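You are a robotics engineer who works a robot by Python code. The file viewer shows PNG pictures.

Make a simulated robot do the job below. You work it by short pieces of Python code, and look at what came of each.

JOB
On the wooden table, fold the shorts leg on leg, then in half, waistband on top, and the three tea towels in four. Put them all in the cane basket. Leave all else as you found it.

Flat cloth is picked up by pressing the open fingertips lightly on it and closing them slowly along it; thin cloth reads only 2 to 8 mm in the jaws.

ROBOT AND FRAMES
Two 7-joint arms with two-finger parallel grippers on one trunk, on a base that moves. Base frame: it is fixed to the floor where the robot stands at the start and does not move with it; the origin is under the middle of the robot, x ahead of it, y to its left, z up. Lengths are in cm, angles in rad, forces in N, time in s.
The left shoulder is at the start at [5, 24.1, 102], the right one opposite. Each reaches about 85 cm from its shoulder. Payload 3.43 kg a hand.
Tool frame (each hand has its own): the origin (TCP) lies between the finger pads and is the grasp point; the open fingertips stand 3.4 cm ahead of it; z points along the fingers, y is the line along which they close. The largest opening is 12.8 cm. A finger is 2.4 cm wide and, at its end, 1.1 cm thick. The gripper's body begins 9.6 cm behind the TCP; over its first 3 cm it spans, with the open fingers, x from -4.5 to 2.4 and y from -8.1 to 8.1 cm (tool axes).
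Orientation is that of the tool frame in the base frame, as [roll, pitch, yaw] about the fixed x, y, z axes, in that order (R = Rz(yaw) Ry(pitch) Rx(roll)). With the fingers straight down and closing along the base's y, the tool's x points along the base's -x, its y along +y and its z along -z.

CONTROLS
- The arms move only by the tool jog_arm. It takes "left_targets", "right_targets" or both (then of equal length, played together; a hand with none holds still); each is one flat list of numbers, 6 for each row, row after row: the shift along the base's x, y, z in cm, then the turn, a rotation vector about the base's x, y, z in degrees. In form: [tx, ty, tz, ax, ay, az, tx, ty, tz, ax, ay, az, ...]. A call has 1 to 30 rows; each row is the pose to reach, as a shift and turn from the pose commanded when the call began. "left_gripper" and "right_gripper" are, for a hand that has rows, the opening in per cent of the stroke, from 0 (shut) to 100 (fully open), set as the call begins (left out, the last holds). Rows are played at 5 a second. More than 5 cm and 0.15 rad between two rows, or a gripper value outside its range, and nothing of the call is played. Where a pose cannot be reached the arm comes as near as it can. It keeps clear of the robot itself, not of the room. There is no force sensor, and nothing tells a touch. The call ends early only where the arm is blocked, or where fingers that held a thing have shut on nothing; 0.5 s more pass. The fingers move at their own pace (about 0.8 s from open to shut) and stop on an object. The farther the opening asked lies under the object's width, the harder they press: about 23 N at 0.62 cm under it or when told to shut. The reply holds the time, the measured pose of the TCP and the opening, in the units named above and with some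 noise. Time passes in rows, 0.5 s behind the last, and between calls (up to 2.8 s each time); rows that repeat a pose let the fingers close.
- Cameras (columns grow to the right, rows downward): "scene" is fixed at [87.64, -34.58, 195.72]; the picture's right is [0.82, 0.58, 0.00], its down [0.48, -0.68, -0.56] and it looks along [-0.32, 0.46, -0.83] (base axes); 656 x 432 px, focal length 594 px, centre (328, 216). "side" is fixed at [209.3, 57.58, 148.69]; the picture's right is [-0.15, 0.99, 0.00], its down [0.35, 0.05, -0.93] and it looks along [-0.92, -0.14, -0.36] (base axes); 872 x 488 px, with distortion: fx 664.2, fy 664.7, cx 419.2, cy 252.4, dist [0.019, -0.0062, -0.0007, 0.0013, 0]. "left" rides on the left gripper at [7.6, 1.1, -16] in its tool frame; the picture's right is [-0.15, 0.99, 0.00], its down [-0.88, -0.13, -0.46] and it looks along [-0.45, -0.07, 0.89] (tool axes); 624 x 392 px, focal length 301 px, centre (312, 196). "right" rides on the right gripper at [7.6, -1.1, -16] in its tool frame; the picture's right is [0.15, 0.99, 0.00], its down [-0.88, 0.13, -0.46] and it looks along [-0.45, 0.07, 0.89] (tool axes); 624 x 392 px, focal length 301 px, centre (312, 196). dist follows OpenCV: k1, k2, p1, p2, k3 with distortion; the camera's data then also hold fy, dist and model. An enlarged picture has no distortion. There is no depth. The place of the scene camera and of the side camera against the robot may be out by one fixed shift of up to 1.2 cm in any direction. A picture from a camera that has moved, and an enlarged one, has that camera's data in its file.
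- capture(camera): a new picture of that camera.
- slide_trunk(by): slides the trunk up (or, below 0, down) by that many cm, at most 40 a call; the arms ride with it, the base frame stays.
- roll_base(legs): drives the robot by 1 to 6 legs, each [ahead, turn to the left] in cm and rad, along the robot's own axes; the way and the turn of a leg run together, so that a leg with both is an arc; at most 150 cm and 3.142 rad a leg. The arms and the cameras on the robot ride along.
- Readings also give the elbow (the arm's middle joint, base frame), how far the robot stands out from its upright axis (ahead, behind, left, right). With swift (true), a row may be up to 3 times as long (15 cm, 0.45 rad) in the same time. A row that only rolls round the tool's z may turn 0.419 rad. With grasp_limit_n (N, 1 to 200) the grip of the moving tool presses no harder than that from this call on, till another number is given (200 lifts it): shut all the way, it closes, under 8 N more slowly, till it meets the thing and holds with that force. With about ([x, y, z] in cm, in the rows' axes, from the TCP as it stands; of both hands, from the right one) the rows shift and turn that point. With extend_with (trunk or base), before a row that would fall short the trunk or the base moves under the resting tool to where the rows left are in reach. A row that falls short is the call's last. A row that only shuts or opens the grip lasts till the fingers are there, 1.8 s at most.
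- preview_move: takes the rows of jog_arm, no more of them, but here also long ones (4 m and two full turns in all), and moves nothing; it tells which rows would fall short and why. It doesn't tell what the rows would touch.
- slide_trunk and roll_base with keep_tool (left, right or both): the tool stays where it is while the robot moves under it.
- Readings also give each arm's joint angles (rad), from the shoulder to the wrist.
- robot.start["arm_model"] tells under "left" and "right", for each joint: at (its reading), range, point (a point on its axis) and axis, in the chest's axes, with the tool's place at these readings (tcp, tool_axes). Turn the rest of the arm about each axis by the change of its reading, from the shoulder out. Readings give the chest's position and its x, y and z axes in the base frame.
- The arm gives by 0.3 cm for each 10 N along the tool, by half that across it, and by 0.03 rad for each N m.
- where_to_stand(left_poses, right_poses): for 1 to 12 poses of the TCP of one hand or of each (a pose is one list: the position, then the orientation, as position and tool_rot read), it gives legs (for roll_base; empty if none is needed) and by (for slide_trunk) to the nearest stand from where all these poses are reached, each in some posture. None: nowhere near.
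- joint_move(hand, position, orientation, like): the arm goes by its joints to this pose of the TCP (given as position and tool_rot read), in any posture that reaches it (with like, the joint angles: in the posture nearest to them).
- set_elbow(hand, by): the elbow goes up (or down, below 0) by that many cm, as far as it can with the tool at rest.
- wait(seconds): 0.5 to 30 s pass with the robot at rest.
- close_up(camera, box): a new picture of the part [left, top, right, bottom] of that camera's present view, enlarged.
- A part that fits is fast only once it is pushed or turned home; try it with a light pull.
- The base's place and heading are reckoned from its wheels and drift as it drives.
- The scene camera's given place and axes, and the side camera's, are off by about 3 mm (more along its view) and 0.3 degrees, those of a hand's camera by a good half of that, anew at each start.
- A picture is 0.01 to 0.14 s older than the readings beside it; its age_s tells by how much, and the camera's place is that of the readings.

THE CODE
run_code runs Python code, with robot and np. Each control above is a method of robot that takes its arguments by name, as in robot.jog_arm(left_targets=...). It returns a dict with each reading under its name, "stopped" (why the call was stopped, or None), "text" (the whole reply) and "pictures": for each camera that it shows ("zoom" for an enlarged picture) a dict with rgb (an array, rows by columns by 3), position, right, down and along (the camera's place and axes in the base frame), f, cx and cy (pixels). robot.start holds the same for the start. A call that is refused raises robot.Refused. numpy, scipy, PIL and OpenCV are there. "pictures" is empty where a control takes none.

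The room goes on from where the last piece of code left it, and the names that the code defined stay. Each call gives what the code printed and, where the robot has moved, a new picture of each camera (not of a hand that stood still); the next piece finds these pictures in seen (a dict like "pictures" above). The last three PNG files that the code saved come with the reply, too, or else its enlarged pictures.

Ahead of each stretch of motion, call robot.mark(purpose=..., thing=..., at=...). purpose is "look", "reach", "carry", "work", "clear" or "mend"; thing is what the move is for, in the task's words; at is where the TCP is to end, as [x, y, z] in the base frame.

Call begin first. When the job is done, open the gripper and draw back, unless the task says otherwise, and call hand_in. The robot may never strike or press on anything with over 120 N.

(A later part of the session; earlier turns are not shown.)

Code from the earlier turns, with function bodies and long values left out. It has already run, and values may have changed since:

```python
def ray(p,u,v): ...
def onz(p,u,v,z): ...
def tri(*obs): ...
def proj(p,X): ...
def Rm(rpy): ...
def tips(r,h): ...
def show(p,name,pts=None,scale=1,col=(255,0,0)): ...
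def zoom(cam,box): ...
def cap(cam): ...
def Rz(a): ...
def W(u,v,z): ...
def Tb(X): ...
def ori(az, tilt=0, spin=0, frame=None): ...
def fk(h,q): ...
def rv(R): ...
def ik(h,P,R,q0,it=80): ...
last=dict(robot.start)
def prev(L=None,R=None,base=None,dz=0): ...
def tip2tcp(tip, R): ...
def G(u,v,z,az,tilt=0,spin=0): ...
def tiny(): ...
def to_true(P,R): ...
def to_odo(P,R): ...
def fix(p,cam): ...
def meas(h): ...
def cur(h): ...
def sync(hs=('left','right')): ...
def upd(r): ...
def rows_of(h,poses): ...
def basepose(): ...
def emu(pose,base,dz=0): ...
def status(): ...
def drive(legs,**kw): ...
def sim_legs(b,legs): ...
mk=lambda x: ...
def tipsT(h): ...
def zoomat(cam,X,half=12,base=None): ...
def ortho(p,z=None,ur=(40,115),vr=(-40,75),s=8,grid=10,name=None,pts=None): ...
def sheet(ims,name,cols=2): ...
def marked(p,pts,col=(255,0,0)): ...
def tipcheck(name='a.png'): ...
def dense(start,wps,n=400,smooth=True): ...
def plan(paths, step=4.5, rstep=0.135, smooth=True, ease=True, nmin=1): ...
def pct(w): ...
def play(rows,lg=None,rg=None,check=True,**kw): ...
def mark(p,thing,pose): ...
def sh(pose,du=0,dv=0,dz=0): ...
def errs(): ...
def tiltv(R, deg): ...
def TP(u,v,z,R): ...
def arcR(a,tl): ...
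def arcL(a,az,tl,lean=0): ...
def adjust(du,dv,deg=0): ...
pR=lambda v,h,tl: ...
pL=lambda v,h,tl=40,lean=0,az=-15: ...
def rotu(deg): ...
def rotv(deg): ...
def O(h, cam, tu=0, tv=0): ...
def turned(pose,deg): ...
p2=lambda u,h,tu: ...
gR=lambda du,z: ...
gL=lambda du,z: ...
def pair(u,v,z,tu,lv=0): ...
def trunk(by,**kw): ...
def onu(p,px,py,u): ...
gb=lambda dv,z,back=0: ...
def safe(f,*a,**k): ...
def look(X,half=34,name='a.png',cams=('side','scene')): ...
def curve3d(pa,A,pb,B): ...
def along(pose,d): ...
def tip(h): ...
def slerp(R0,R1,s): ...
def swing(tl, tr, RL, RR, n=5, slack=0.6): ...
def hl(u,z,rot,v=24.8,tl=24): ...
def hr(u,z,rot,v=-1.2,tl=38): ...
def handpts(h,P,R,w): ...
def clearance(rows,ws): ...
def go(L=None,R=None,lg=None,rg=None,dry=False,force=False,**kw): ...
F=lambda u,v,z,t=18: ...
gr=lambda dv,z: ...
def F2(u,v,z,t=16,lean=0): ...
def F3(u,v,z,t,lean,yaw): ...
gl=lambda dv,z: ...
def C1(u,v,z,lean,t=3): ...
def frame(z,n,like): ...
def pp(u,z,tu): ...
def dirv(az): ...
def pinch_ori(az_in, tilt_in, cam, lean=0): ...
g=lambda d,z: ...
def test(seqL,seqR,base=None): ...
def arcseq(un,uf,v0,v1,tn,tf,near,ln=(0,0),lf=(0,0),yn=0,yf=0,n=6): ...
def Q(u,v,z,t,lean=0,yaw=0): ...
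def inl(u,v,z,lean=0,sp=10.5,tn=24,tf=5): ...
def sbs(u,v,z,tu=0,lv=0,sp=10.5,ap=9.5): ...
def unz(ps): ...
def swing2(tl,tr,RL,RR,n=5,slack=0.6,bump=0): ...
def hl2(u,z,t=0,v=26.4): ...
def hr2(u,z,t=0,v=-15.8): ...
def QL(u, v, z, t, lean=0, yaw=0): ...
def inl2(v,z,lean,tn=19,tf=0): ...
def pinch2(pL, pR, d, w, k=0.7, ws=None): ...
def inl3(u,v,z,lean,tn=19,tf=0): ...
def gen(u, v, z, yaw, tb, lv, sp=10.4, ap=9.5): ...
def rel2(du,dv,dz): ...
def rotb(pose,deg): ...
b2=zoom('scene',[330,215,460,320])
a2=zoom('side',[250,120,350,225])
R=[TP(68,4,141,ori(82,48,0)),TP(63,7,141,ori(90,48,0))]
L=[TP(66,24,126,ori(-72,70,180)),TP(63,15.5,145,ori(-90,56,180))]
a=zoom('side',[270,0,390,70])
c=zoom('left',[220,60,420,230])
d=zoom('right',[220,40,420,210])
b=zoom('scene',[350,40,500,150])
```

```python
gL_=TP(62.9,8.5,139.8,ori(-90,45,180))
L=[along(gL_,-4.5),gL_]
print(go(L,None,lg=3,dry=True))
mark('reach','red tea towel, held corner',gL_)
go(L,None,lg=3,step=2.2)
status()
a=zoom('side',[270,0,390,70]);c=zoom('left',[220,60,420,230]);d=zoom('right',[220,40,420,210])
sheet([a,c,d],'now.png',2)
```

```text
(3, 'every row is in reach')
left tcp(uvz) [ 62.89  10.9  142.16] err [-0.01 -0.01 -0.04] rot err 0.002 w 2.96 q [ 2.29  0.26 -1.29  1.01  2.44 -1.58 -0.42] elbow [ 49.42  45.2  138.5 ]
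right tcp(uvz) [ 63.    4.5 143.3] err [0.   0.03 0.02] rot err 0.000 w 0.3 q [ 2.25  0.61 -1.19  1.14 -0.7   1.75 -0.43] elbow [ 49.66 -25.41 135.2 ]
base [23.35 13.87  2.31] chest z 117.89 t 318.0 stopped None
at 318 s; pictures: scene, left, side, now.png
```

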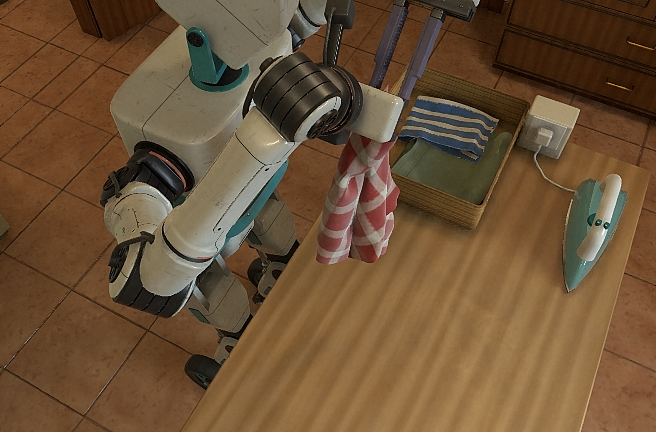

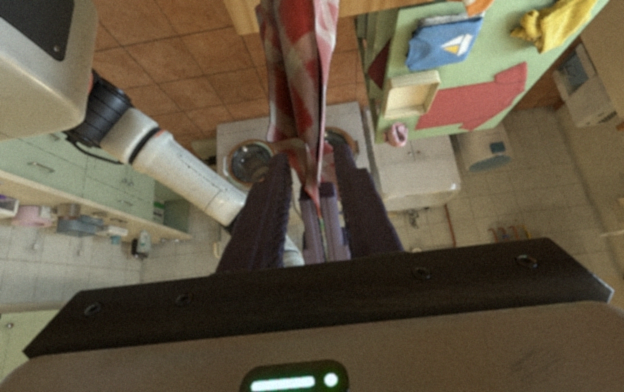

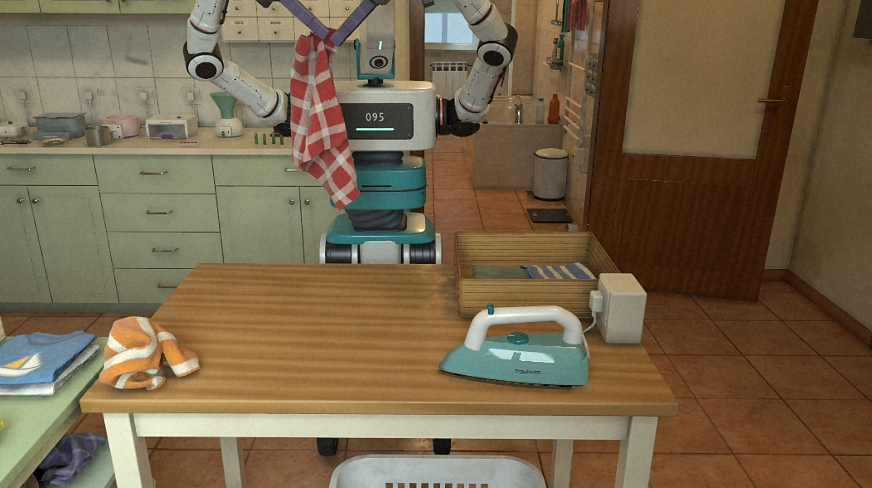

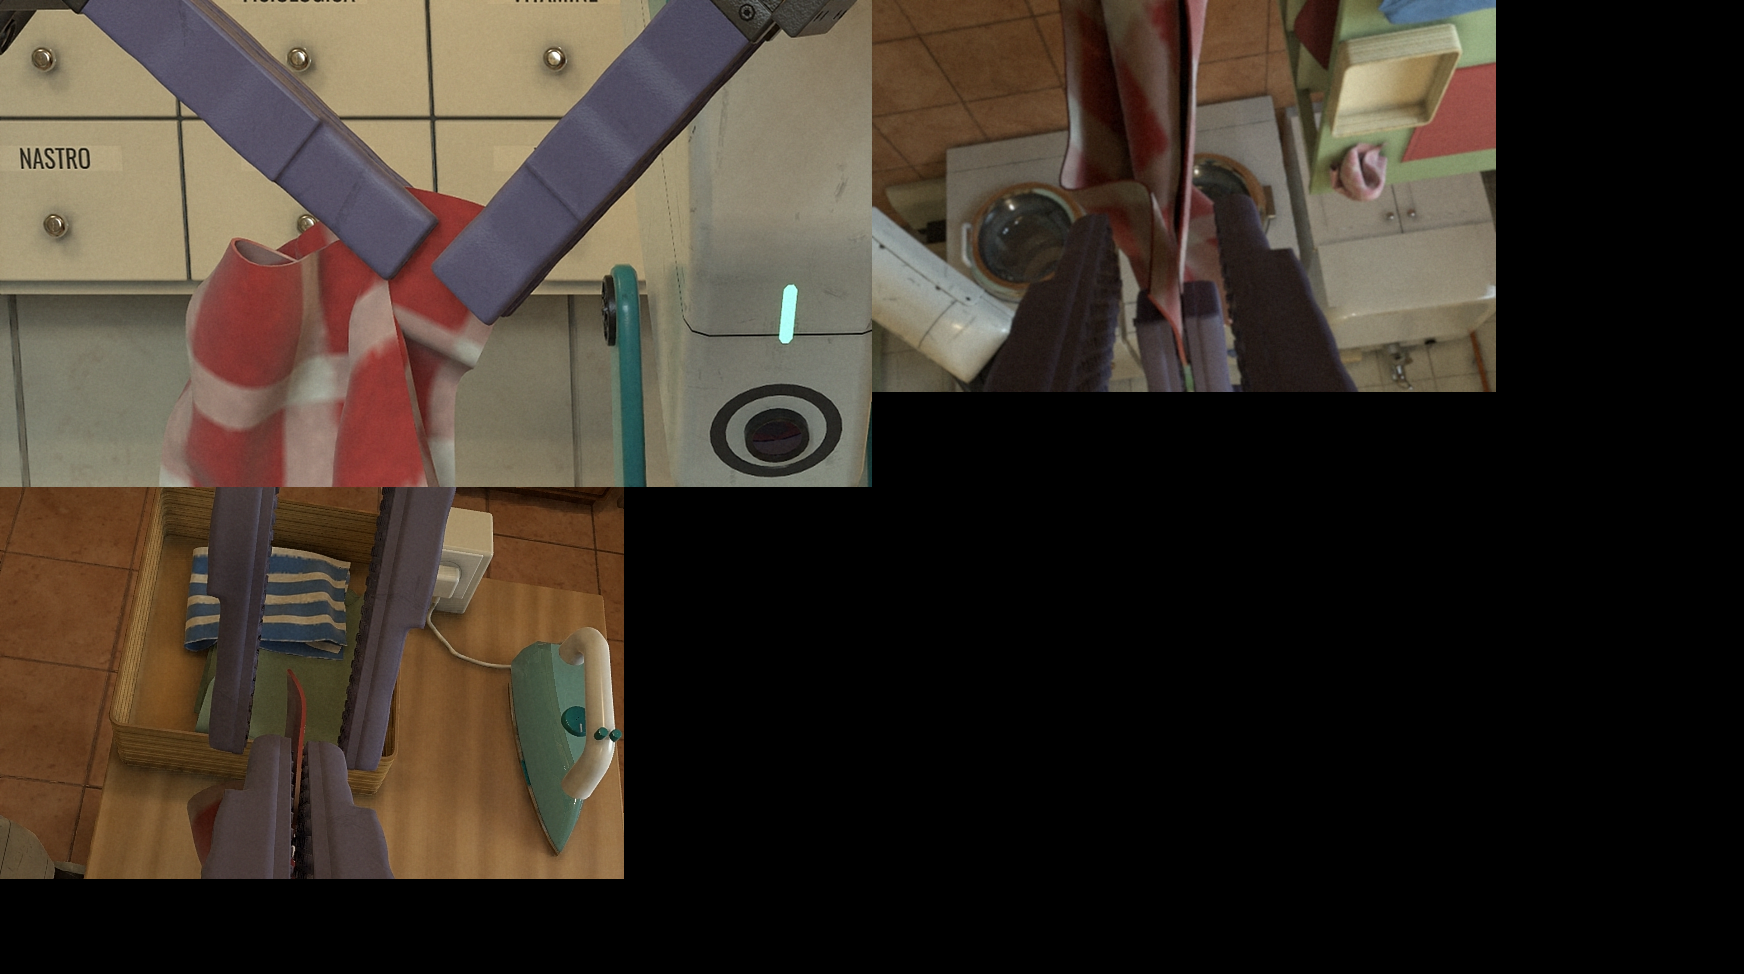

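```python
safe(go,[gL_],None,lg=0,nmin=4,ease=False)
print(last['left_width'])
assert 0.08<last['left_width']<0.5
r0=cur('right')
mark('clear','red tea towel',TP(60,-10,110,ori(65,82,0)))
safe(go,None,[along(r0,-0.5)],rg=5,nmin=2,ease=False)
L=[sh(gL_,0.3,1.5,0.8),TP(65,14,141,ori(-86,42,180)),TP(67,17,141,ori(-80,38,180))]
R=[along(r0,-6),TP(61,-8,130,ori(80,62,0)),TP(59,-8,108,ori(62,82,0))]
print(go(L,R,dry=True))
go(L,R,rg=7)
status()
a=zoom('side',[300,15,440,135]);a2=zoom('side',[300,135,440,265]);b2=zoom('scene',[340,20,520,300])
sheet([a,b2,a2,cap('right')],'now.png',2)
```

```text
0.2
(13, 'every row is in reach')
left tcp(uvz) [ 66.66  19.01 143.69] err [ 0.03 -0.05  0.01] rot err 0.002 w 0.2 q [ 2.37  0.27 -1.36  0.79  2.35 -1.8  -0.46] elbow [ 47.85  45.52 140.2 ]
right tcp(uvz) [ 57.37 -10.95 108.46] err [-0.05  0.02 -0.01] rot err 0.005 w 6.99 q [ 1.74  2.07 -1.94  2.3  -0.29  0.78 -1.58] elbow [ 17.34 -38.47 115.2 ]
base [23.35 13.87  2.31] chest z 118.09 t 324.0 stopped None
at 324 s; pictures: scene, right, left, side, now.png
```

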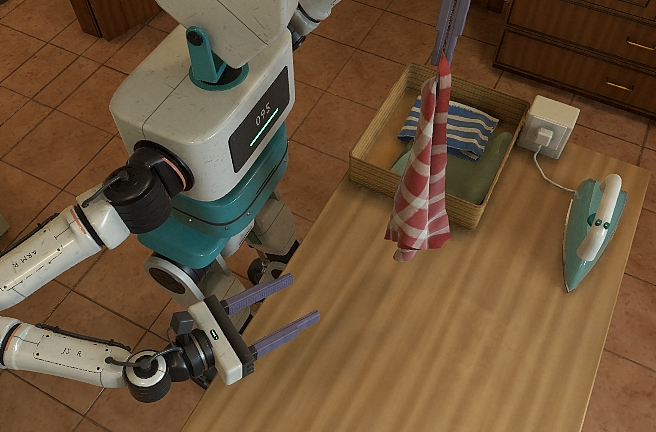

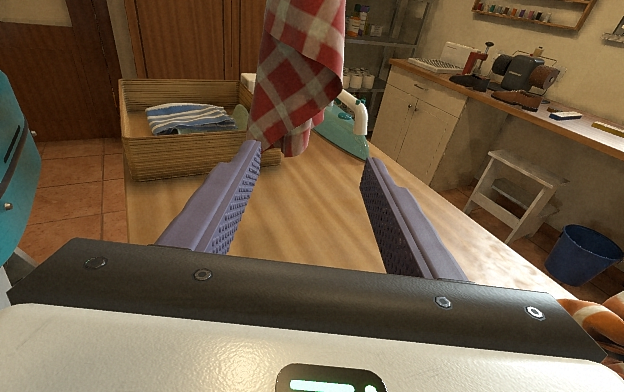

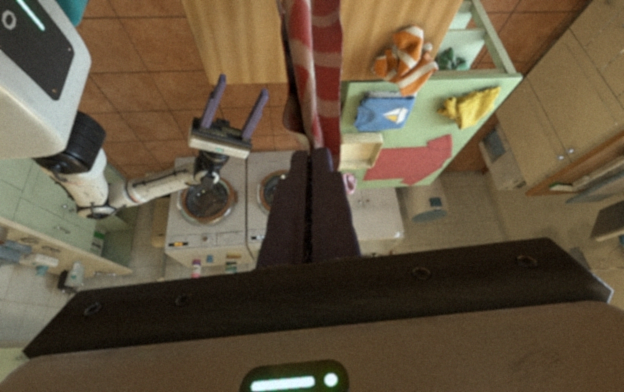

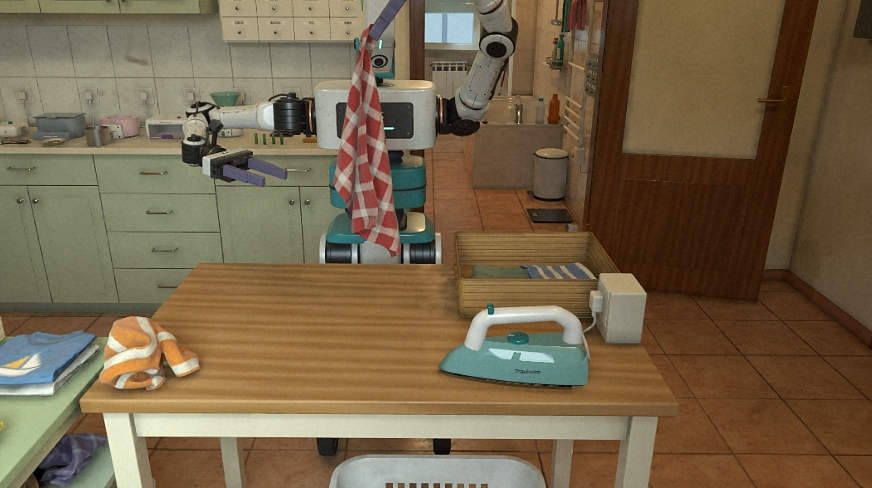

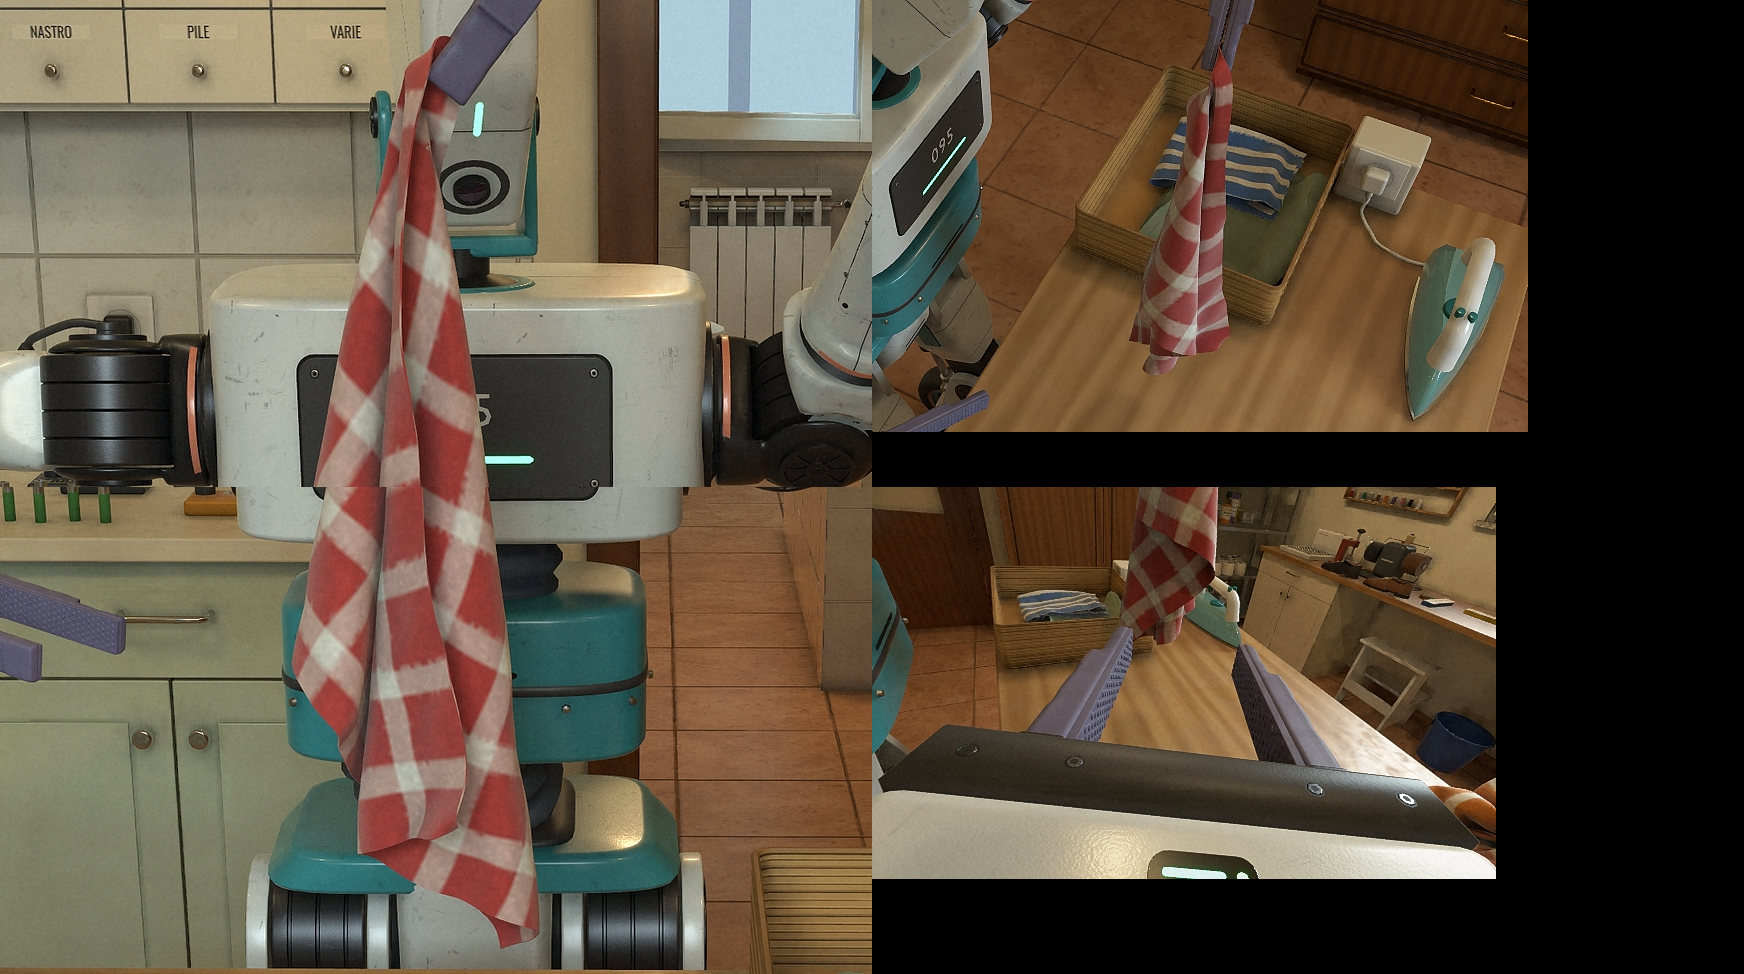

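```python
c=zoom('right',[220,0,400,170]);b2=zoom('scene',[370,170,470,270]);d=zoom('left',[240,0,400,170])
sheet([c,b2,d],'now.png',2)
for az,sp in((-90,300),(-95,310),(-100,310),(-105,315)):
    print(az,sp,go([TP(64,18,141,ori((-80+az)/2,36,(180+sp)/2)),TP(62,19,141,ori(az,34,sp))],None,dry=True))
```

```text
-90 300 (18, 'every row is in reach')
-95 310 (20, 'every row is in reach')
-100 310 (21, 'every row is in reach')
-105 315 (22, 'left hand would fall short: row 20, 21, 22 (row 20: joint 6, 7 at its end (1 is at the shoulder); short by 0.1 cm and 0.105 rad; the last pose is in reach with the trunk moved by 5.0 cm; with extend_with the robot looks for a place from which the rows are in reach)')
at 327 s; pictures: scene, side, now.png
```

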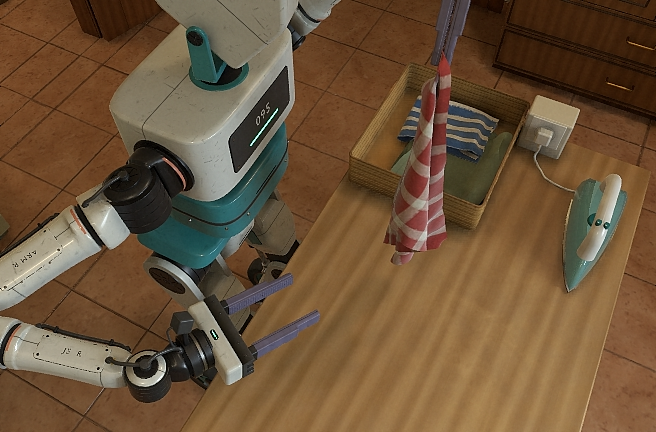

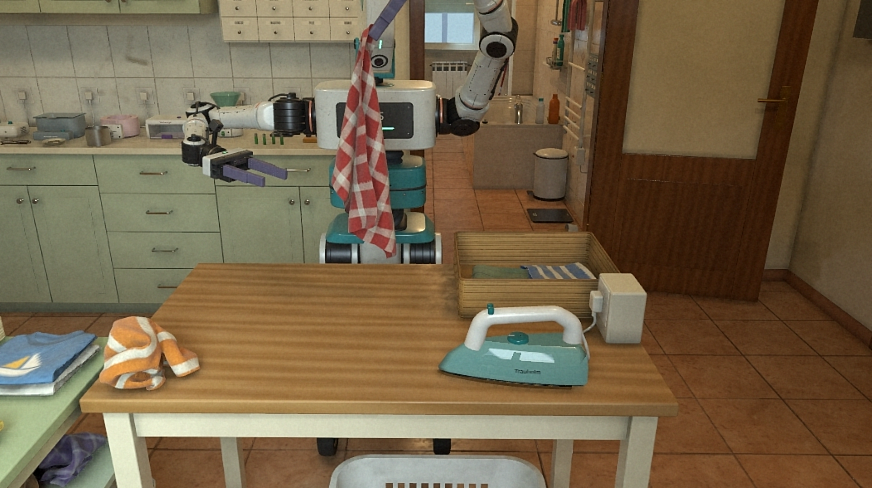

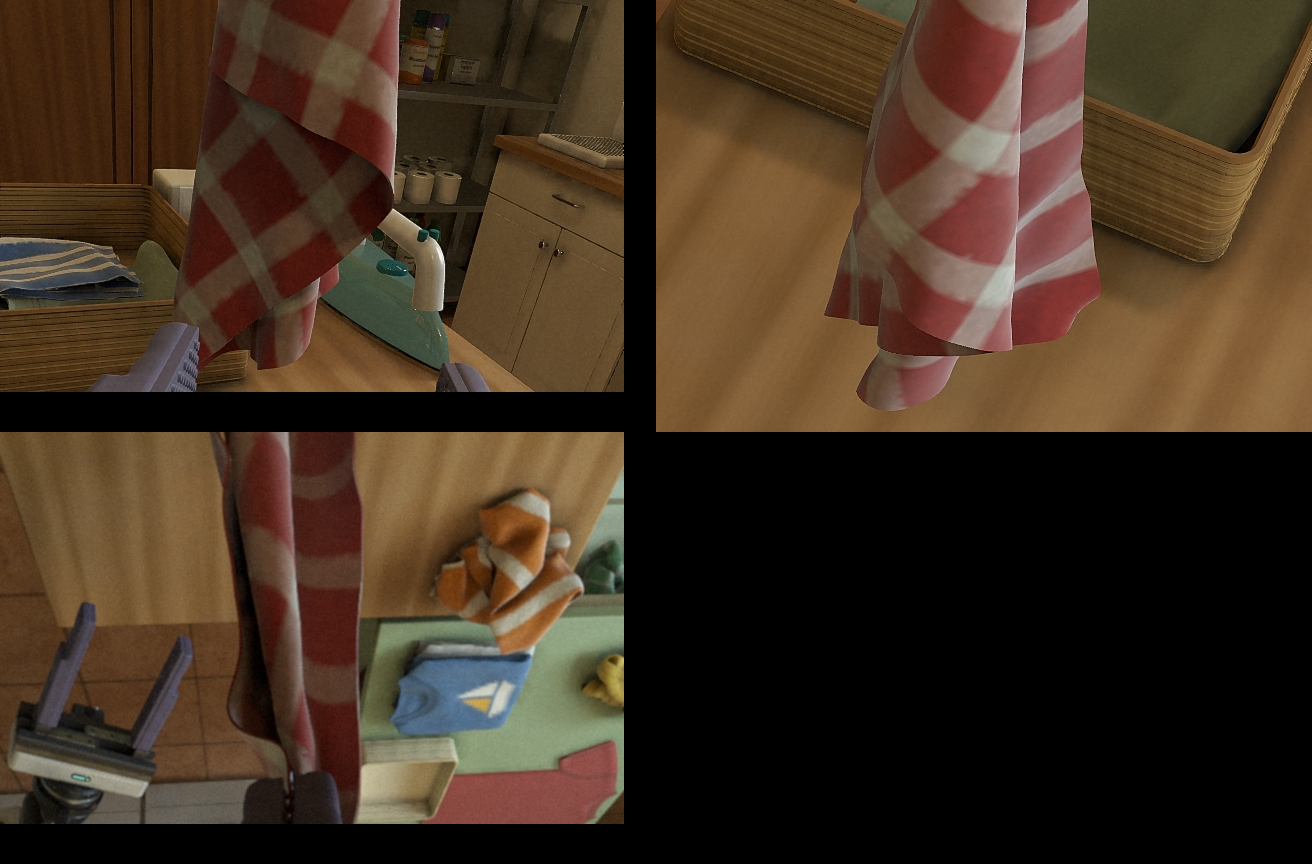

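```python
L=[TP(65,18,141,ori(-90,36,245)),TP(63,18,141,ori(-100,34,310))]
R=[TP(61,-8,104,ori(74,85,0)),TP(62,-6,100.5,ori(86,88,0))]
mark('reach','red tea towel, second corner',R[-1])
go(L,R,step=3,rstep=0.125)
status()
a=zoom('side',[300,15,440,135]);a2=zoom('side',[280,160,430,270]);b2=zoom('scene',[330,160,460,290])
sheet([a,b2,a2,cap('right')],'now.png',2)
```

```text
Traceback (most recent call last):
  File "code152", line 4, in <module>
    go(L,R,step=3,rstep=0.125)
    ~~^^^^^^^^^^^^^^^^^^^^^^^^
  File "code59", line 37, in go
    return _go(L,R,lg=lg,rg=rg,dry=dry,**kw)
  File "code13", line 49, in go
    return play(rows,lg,rg,check,**kw)
  File "code13", line 33, in play
    if 'every row is in reach' not in t: raise RuntimeError('preview: '+t)
                                         ^^^^^^^^^^^^^^^^^^^^^^^^^^^^^^^^^
RuntimeError: preview: left hand would fall short: row 22 (row 22: joint 6, 7 at its end (1 is at the shoulder); short by 0.1 cm and 0.052 rad; another posture of the arm reaches the last pose; with extend_with the robot looks for a place from which the rows are in reach)
at 327 s; pictures: scene, side
```

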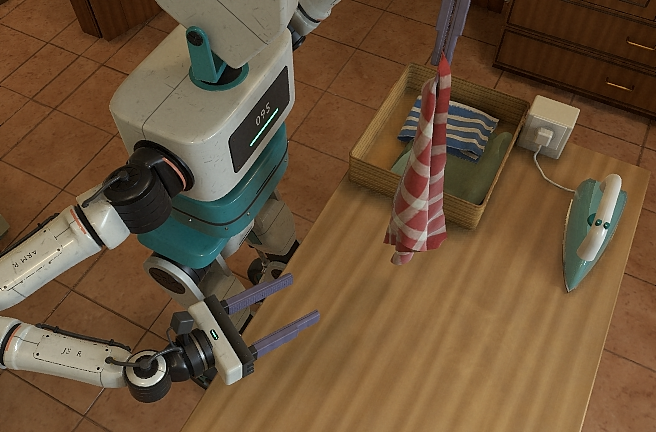

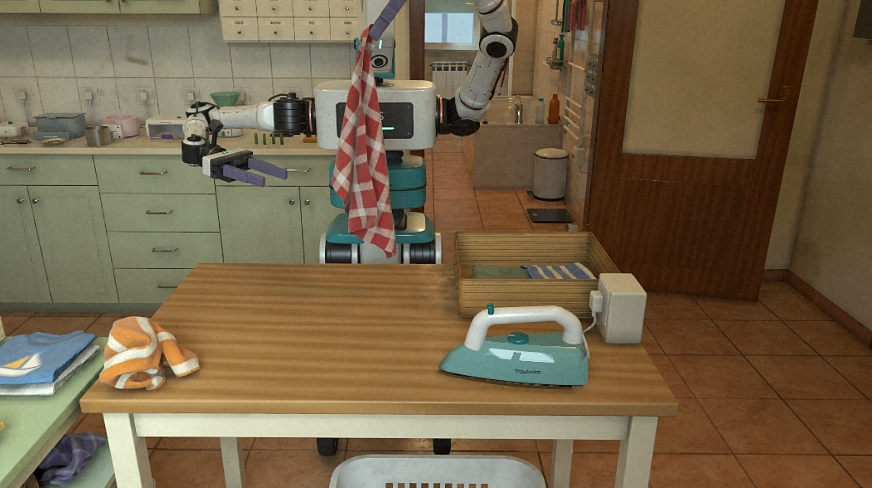

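```python
L=[TP(64.5,18,141,ori(-90,36,243)),TP(62,19,141,ori(-100,35,305))]
go(L,R,step=3,rstep=0.125)
status()
a=zoom('side',[300,15,440,135]);a2=zoom('side',[280,160,430,270]);b2=zoom('scene',[330,160,460,290])
sheet([a,b2,a2,cap('right')],'now.png',2)
```

```text
left tcp(uvz) [ 62.29  20.95 143.82] err [-0.05  0.02  0.03] rot err 0.005 w 0.2 q [ 2.39  0.24 -1.39  0.69  2.51 -2.01 -2.92] elbow [ 47.51  44.56 140.6 ]
right tcp(uvz) [ 61.78  -9.34 100.65] err [0.01 0.05 0.03] rot err 0.003 w 6.99 q [ 1.58  1.46 -2.12  1.76  0.09  1.18 -2.13] elbow [ 35.48 -40.19 117.  ]
base [23.35 13.87  2.31] chest z 117.97 t 331.8 stopped None
at 332 s; pictures: scene, right, left, side, now.png
```

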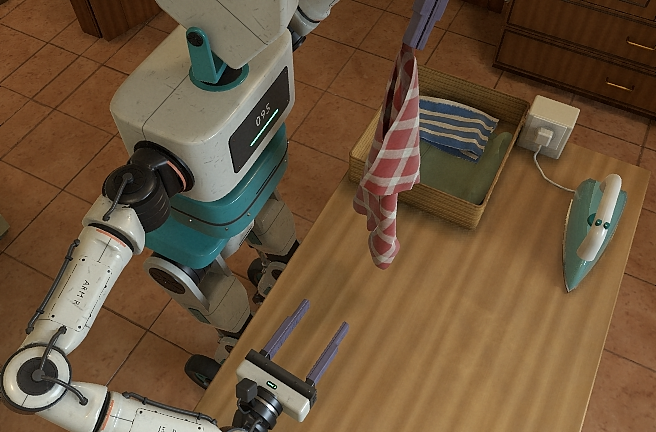

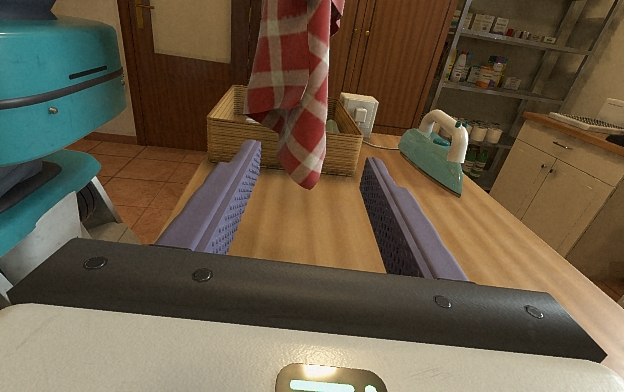

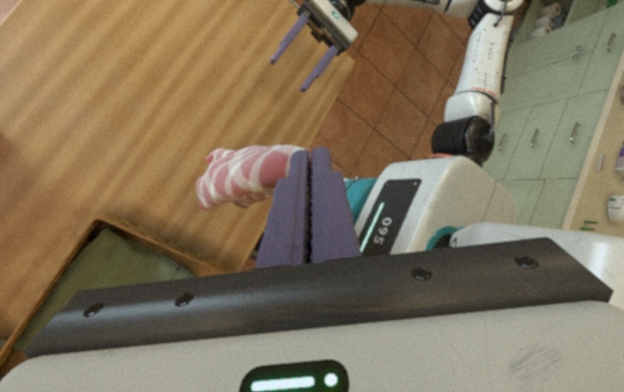

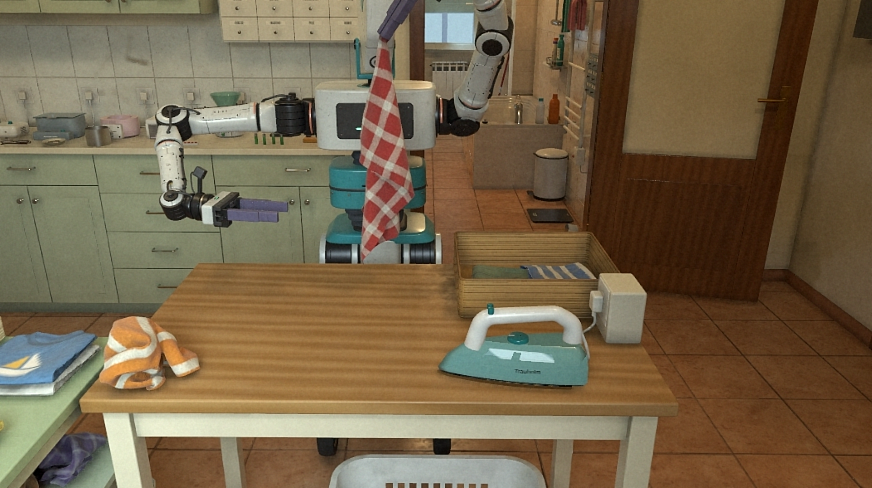

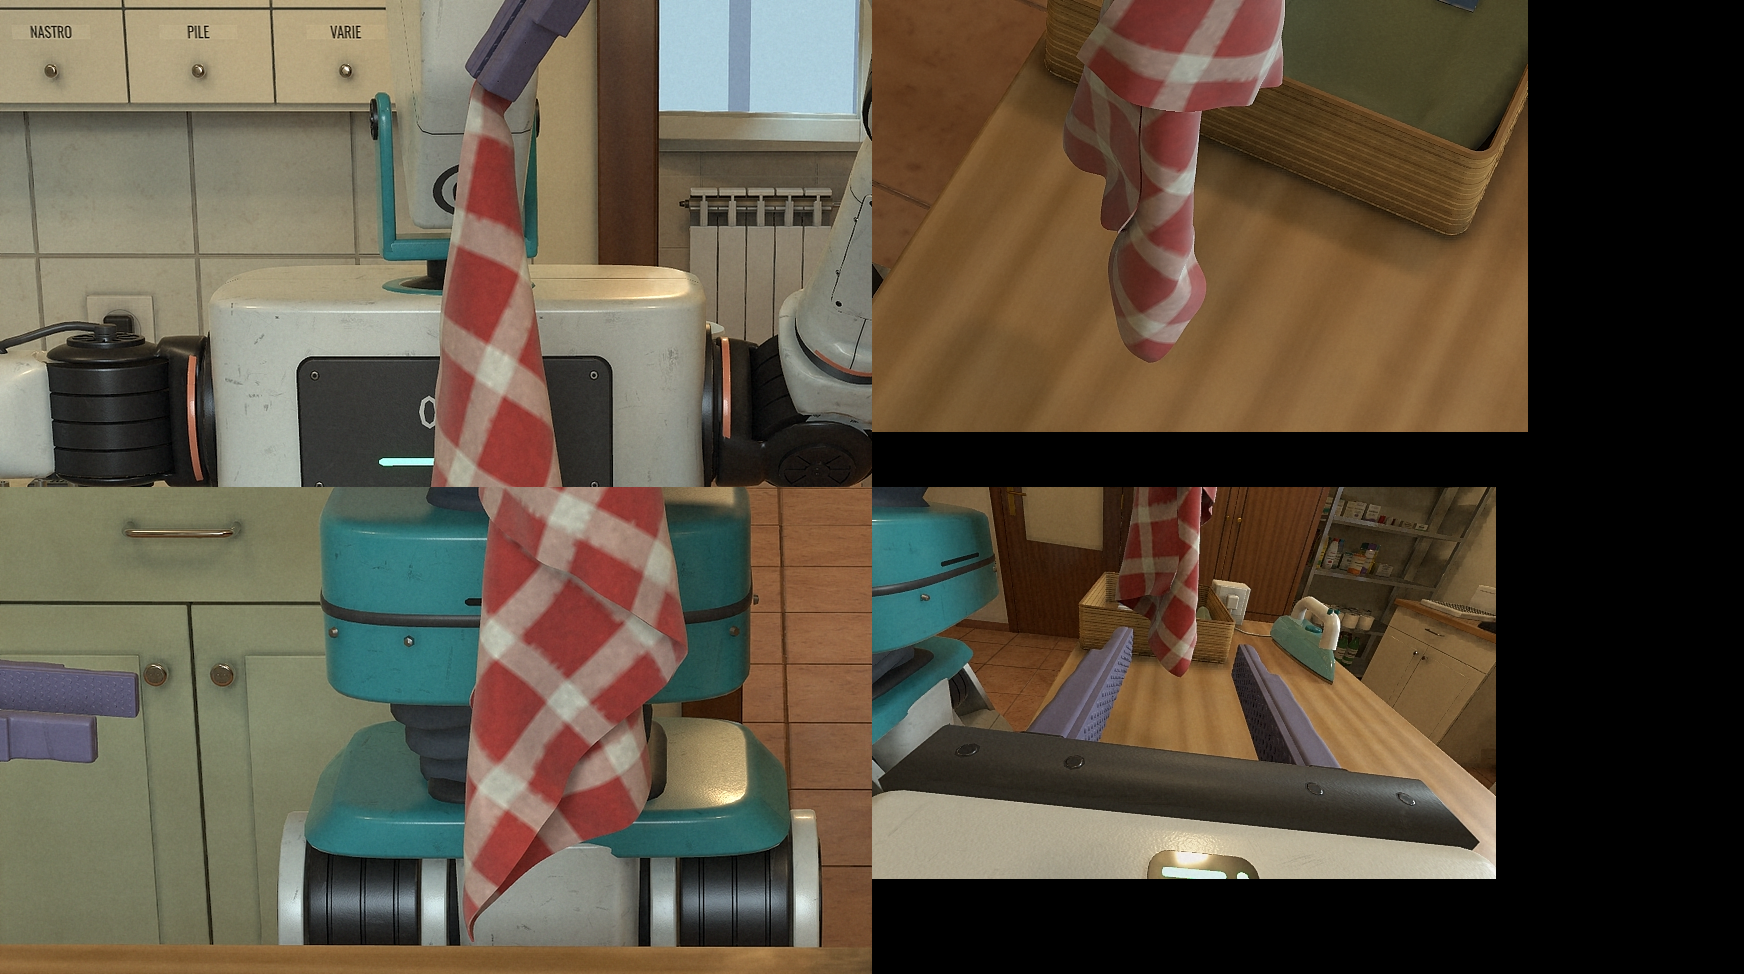

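```python
c=zoom('right',[210,0,400,200]);b2=zoom('scene',[340,150,440,280]);a2=zoom('side',[320,150,450,265]);c2=zoom('right',[230,60,330,160])
sheet([a2,b2,c,c2],'now.png',2)
```

```text
at 335 s; pictures: now.png
```

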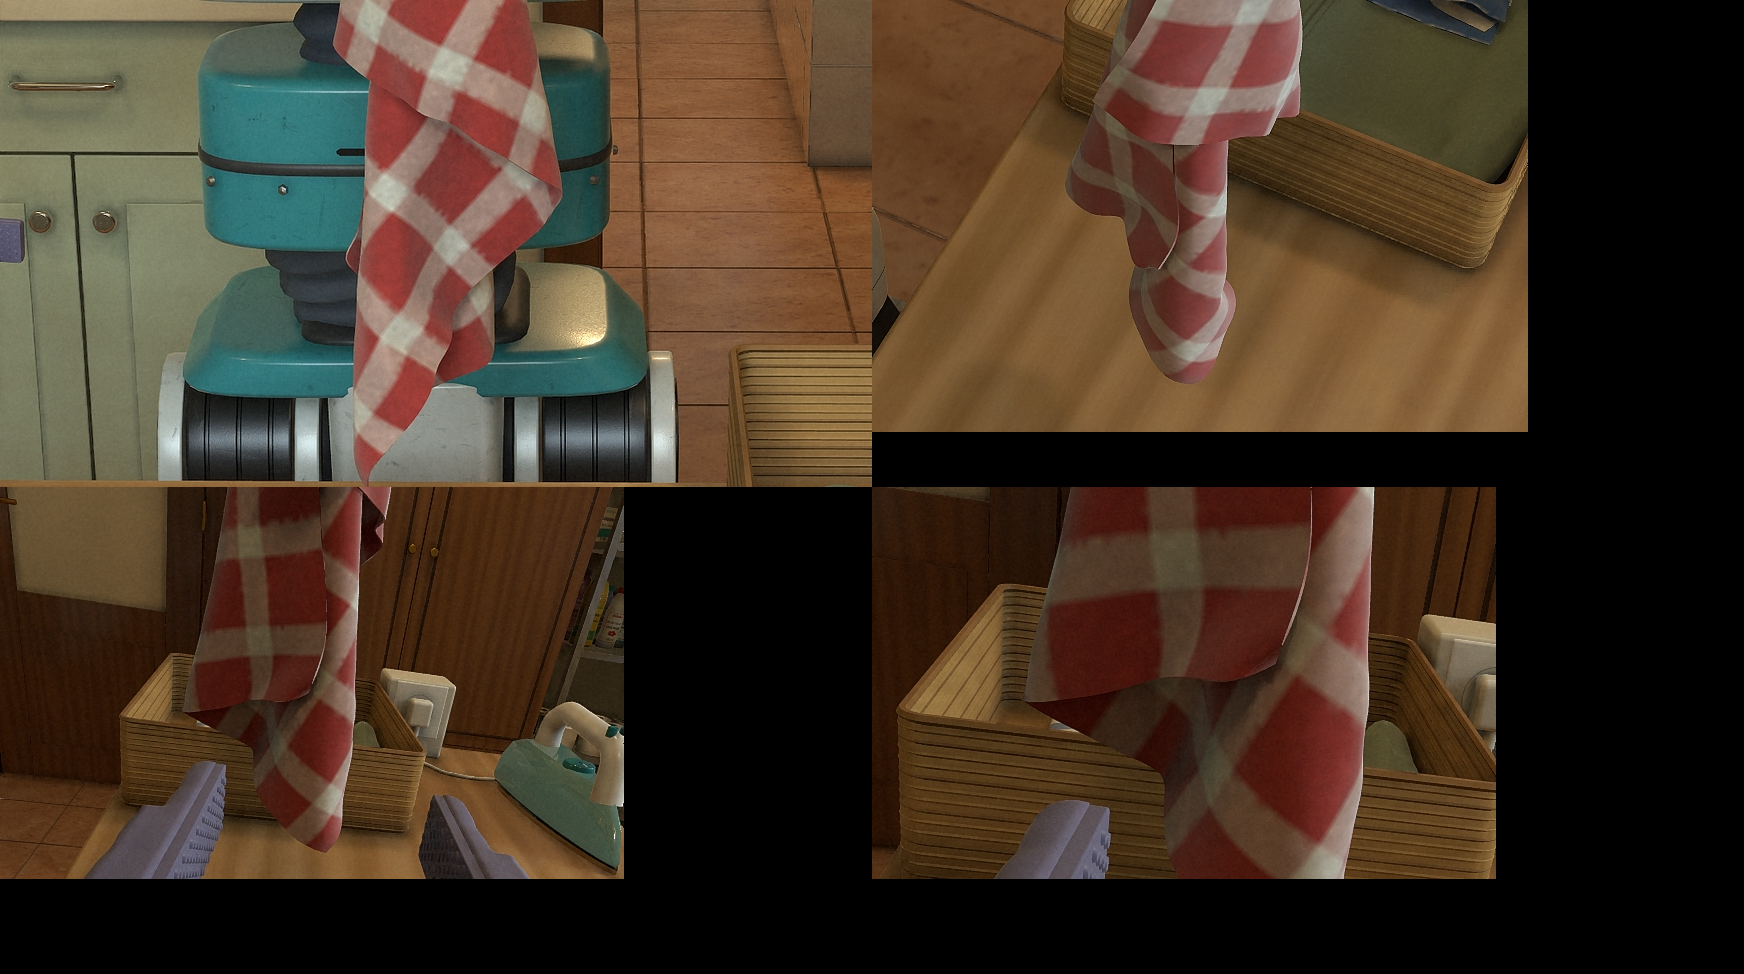

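```python
X,e=tri((a2,350,265),(b2,288,268),(c2,408,175));print('B',Tb(X).round(1),e)
X,e=tri((b2,288,268),(c2,408,175));print('B',Tb(X).round(1),e)
X,e=tri((b2,195,190),(c2,154,213));print('fold',Tb(X).round(1),e)
print('hem',curve3d(c2,[(408,175),(425,130),(438,60),(439,0)],b2,[(288,268),(303,240),(307,200),(302,145)]).round(1))
print('bottom',curve3d(c2,[(408,175),(350,193),(300,190),(230,202),(154,213)],b2,[(288,268),(268,262),(252,218),(215,212),(195,190)]).round(1))
X,e=tri((a2,368,482),(c,325,365));print('C',Tb(X).round(1),e)
for p in((366,160),(357,260),(355,340)):print(onu(a2,*p,61).round(1))
for p,z in(((497,100),100.5),((495,200),98),((490,300),96)):
    o,d=ray(c2,*p);o=Tb(o);d=Tb(d);print((o+d*(17-o[1])/d[1]).round(1))
```

```text
B [ 62.2  13.8 100.4] [0.3, 0.18, 0.31]
B [ 62.2  13.8 100.3] [0.2, 0.2]
fold [53.7 18.6 96.6] [0.02, 0.02]
hem [[ 62.2  13.8 100.3   0.4]
 [ 62.5  12.8 101.9   0.3]
 [ 62.8  12.5 104.    0. ]
 [ 62.6  13.8 105.5   0. ]]
bottom [[ 62.2  13.8 100.3   0.4]
 [ 60.6  14.3  99.3   0. ]
 [ 59.   16.2  98.7   0. ]
 [ 56.6  17.2  97.7   0. ]
 [ 53.8  18.6  96.6   0. ]]
C [65.1 14.9 88.4] [0.17, 0.17]
[ 61.   15.  106.6]
[ 61.   14.3 100.6]
[61.  14.1 95.8]
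[ 65.3  17.  102.4]
[65.8 17.  99.1]
[66.2 17.  95.4]
at 335 s; pictures: none, as the robot has not moved
```

```python
for az in(120,128,135):
    g=TP(60.6,14.6,101.3,ori(az,88,0));print(az,go(None,[along(g,-12),along(g,-6),g],dry=True))
gR_=TP(60.5,14.5,101.3,ori(126,88,0))
mark('reach','red tea towel, second corner',gR_)
go(None,[TP(65.5,1,101,ori(106,88,0)),along(gR_,-6.5)],rg=4.2,step=3.5)
status()
c=zoom('right',[210,30,410,230]);b2=zoom('scene',[340,180,450,290]);a2=zoom('side',[290,160,430,265])
sheet([a2,b2,c],'now.png',2)
```

```text
120 (9, 'every row is in reach')
128 (10, 'every row is in reach')
135 (11, 'right hand would fall short: row 7 (row 7: joint 6 at its end (1 is at the shoulder); short by 1.0 cm and 0.052 rad; another posture of the arm reaches the last pose; with extend_with the robot looks for a place from which the rows are in reach)')
left tcp(uvz) [ 62.36  20.95 143.82] err [0.02 0.03 0.03] rot err 0.004 w 0.2 q [ 2.4   0.23 -1.39  0.66  2.51 -2.03 -2.93] elbow [ 47.56  44.15 140.5 ]
right tcp(uvz) [ 66.32   6.55 101.65] err [0.   0.05 0.  ] rot err 0.005 w 4.19 q [ 1.52  0.6  -2.04  1.14  0.11  1.63 -2.04] elbow [ 56.2  -24.81 115.5 ]
base [23.34 13.87  2.31] chest z 117.78 t 336.9 stopped None
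at 337 s; pictures: scene, right, side, now.png
```

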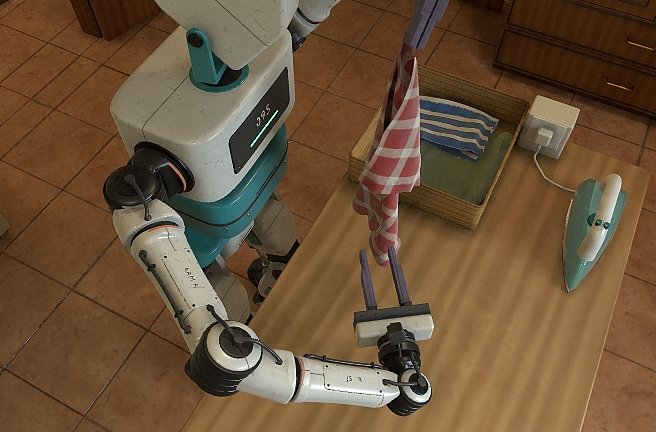

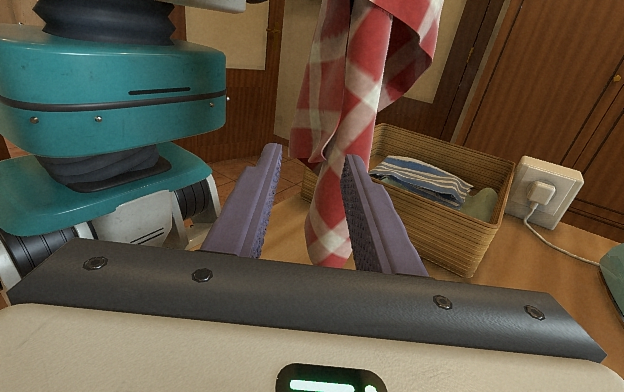

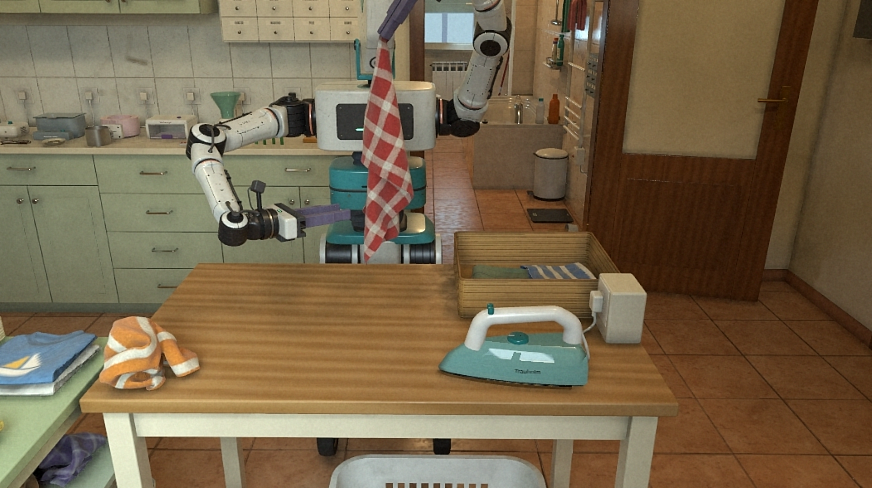

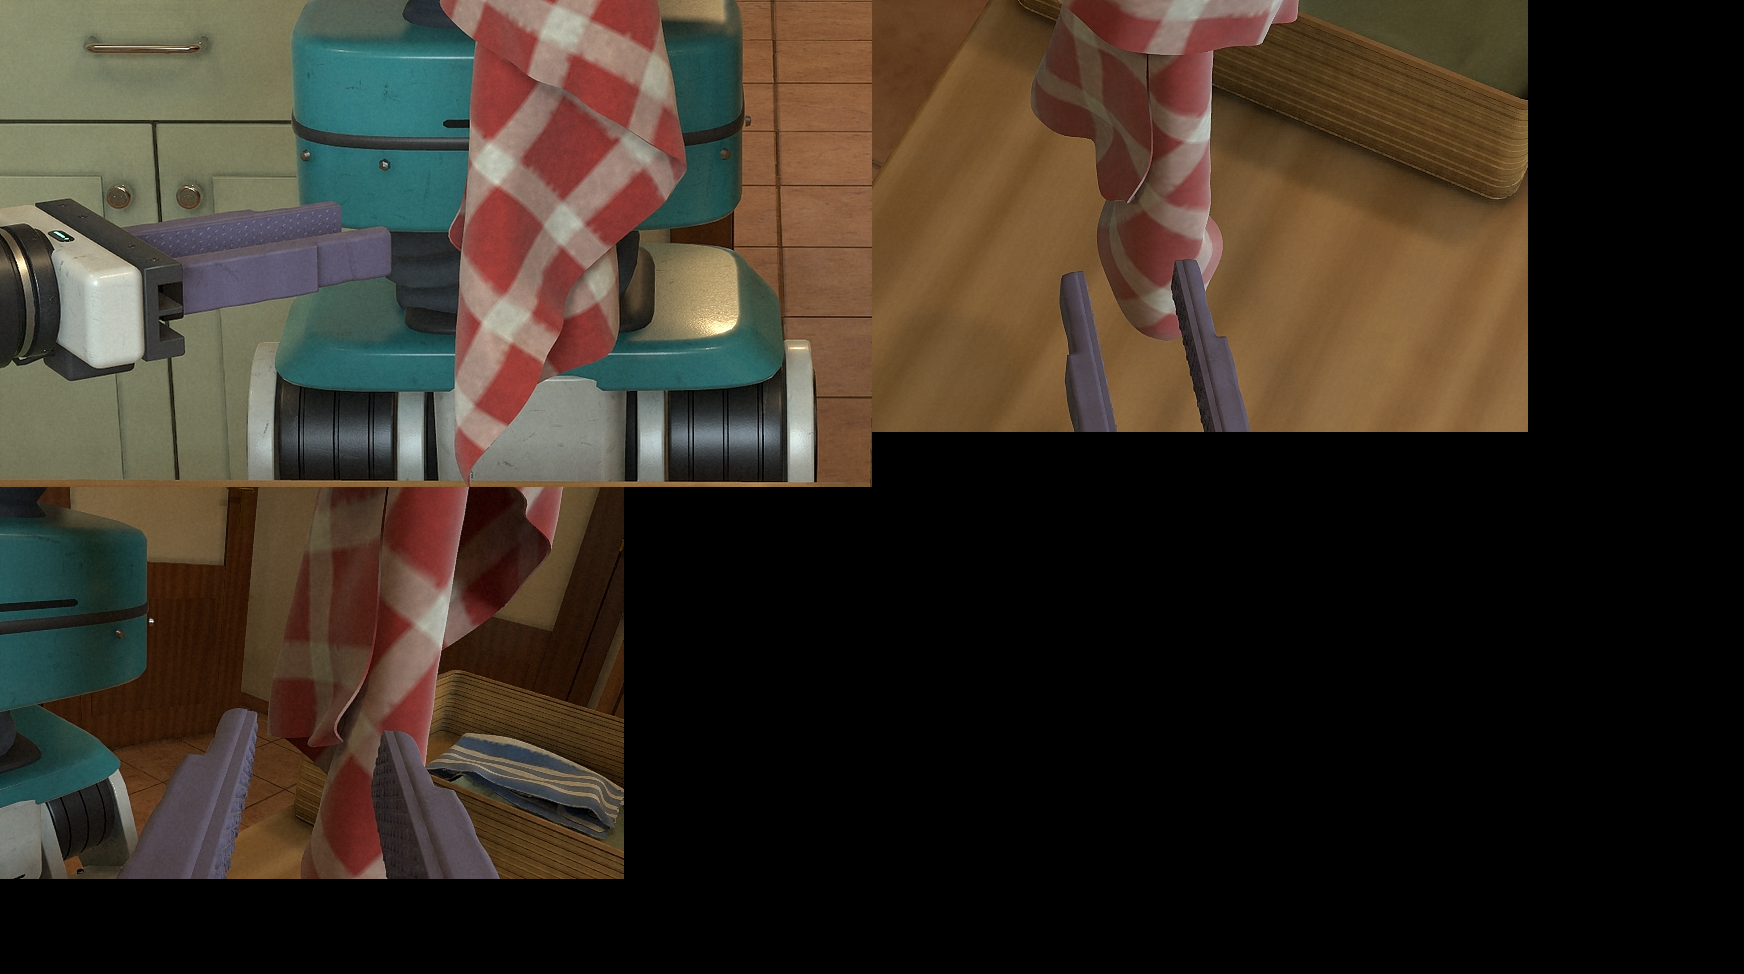

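```python
H=curve3d(c,[(342,253),(337,238),(360,205),(374,170),(379,100)],b2,[(259,203),(268,185),(278,160),(280,120),(276,60)]);print(H.round(1))
Bt=curve3d(c,[(330,256),(308,256),(305,250),(268,250)],b2,[(259,203),(245,202),(229,190),(224,142),(195,135),(160,105)]);print(Bt.round(1))
P,Rr=cur('right')
for X in np.r_[H,Bt]: print((Rr.T@(W(*X[:3])-P)).round(1))
```

```text
[[ 61.8  15.2  99.8   0. ]
 [ 62.1  14.1 100.8   0. ]
 [ 61.7  16.2 101.9   0. ]
 [ 59.8  20.2 102.5   0.2]
 [ 60.8  17.6 106.2   0.3]]
[[ 62.   13.8 100.    0.1]
 [ 60.9  13.8  99.7   0. ]
 [ 60.8  13.6  99.9   0. ]
 [ 54.8  18.7  96.6   0. ]]
[-1.5  1.5  9.7]
[-0.5  1.   8.7]
[ 0.6  2.  10.5]
[ 1.4  2.8 14.9]
[ 5.  2. 12.]
[-1.3  0.8  8.5]
[-1.7 -0.1  9.1]
[-1.4 -0.2  9.1]
[-4.4 -2.2 16.8]
at 337 s; pictures: none, as the robot has not moved
```

```python
p0=cur('right');g1=(p0[0]+p0[1]@np.array([-0.5,-0.1,6.2]),p0[1])
go(None,[g1],step=1.8)
c=zoom('right',[230,50,410,220]);b2=zoom('scene',[345,185,435,275]);a2=zoom('side',[310,170,420,255])
sheet([a2,b2,c],'now.png',2)
```

```text
at 339 s; pictures: scene, right, side, now.png
```

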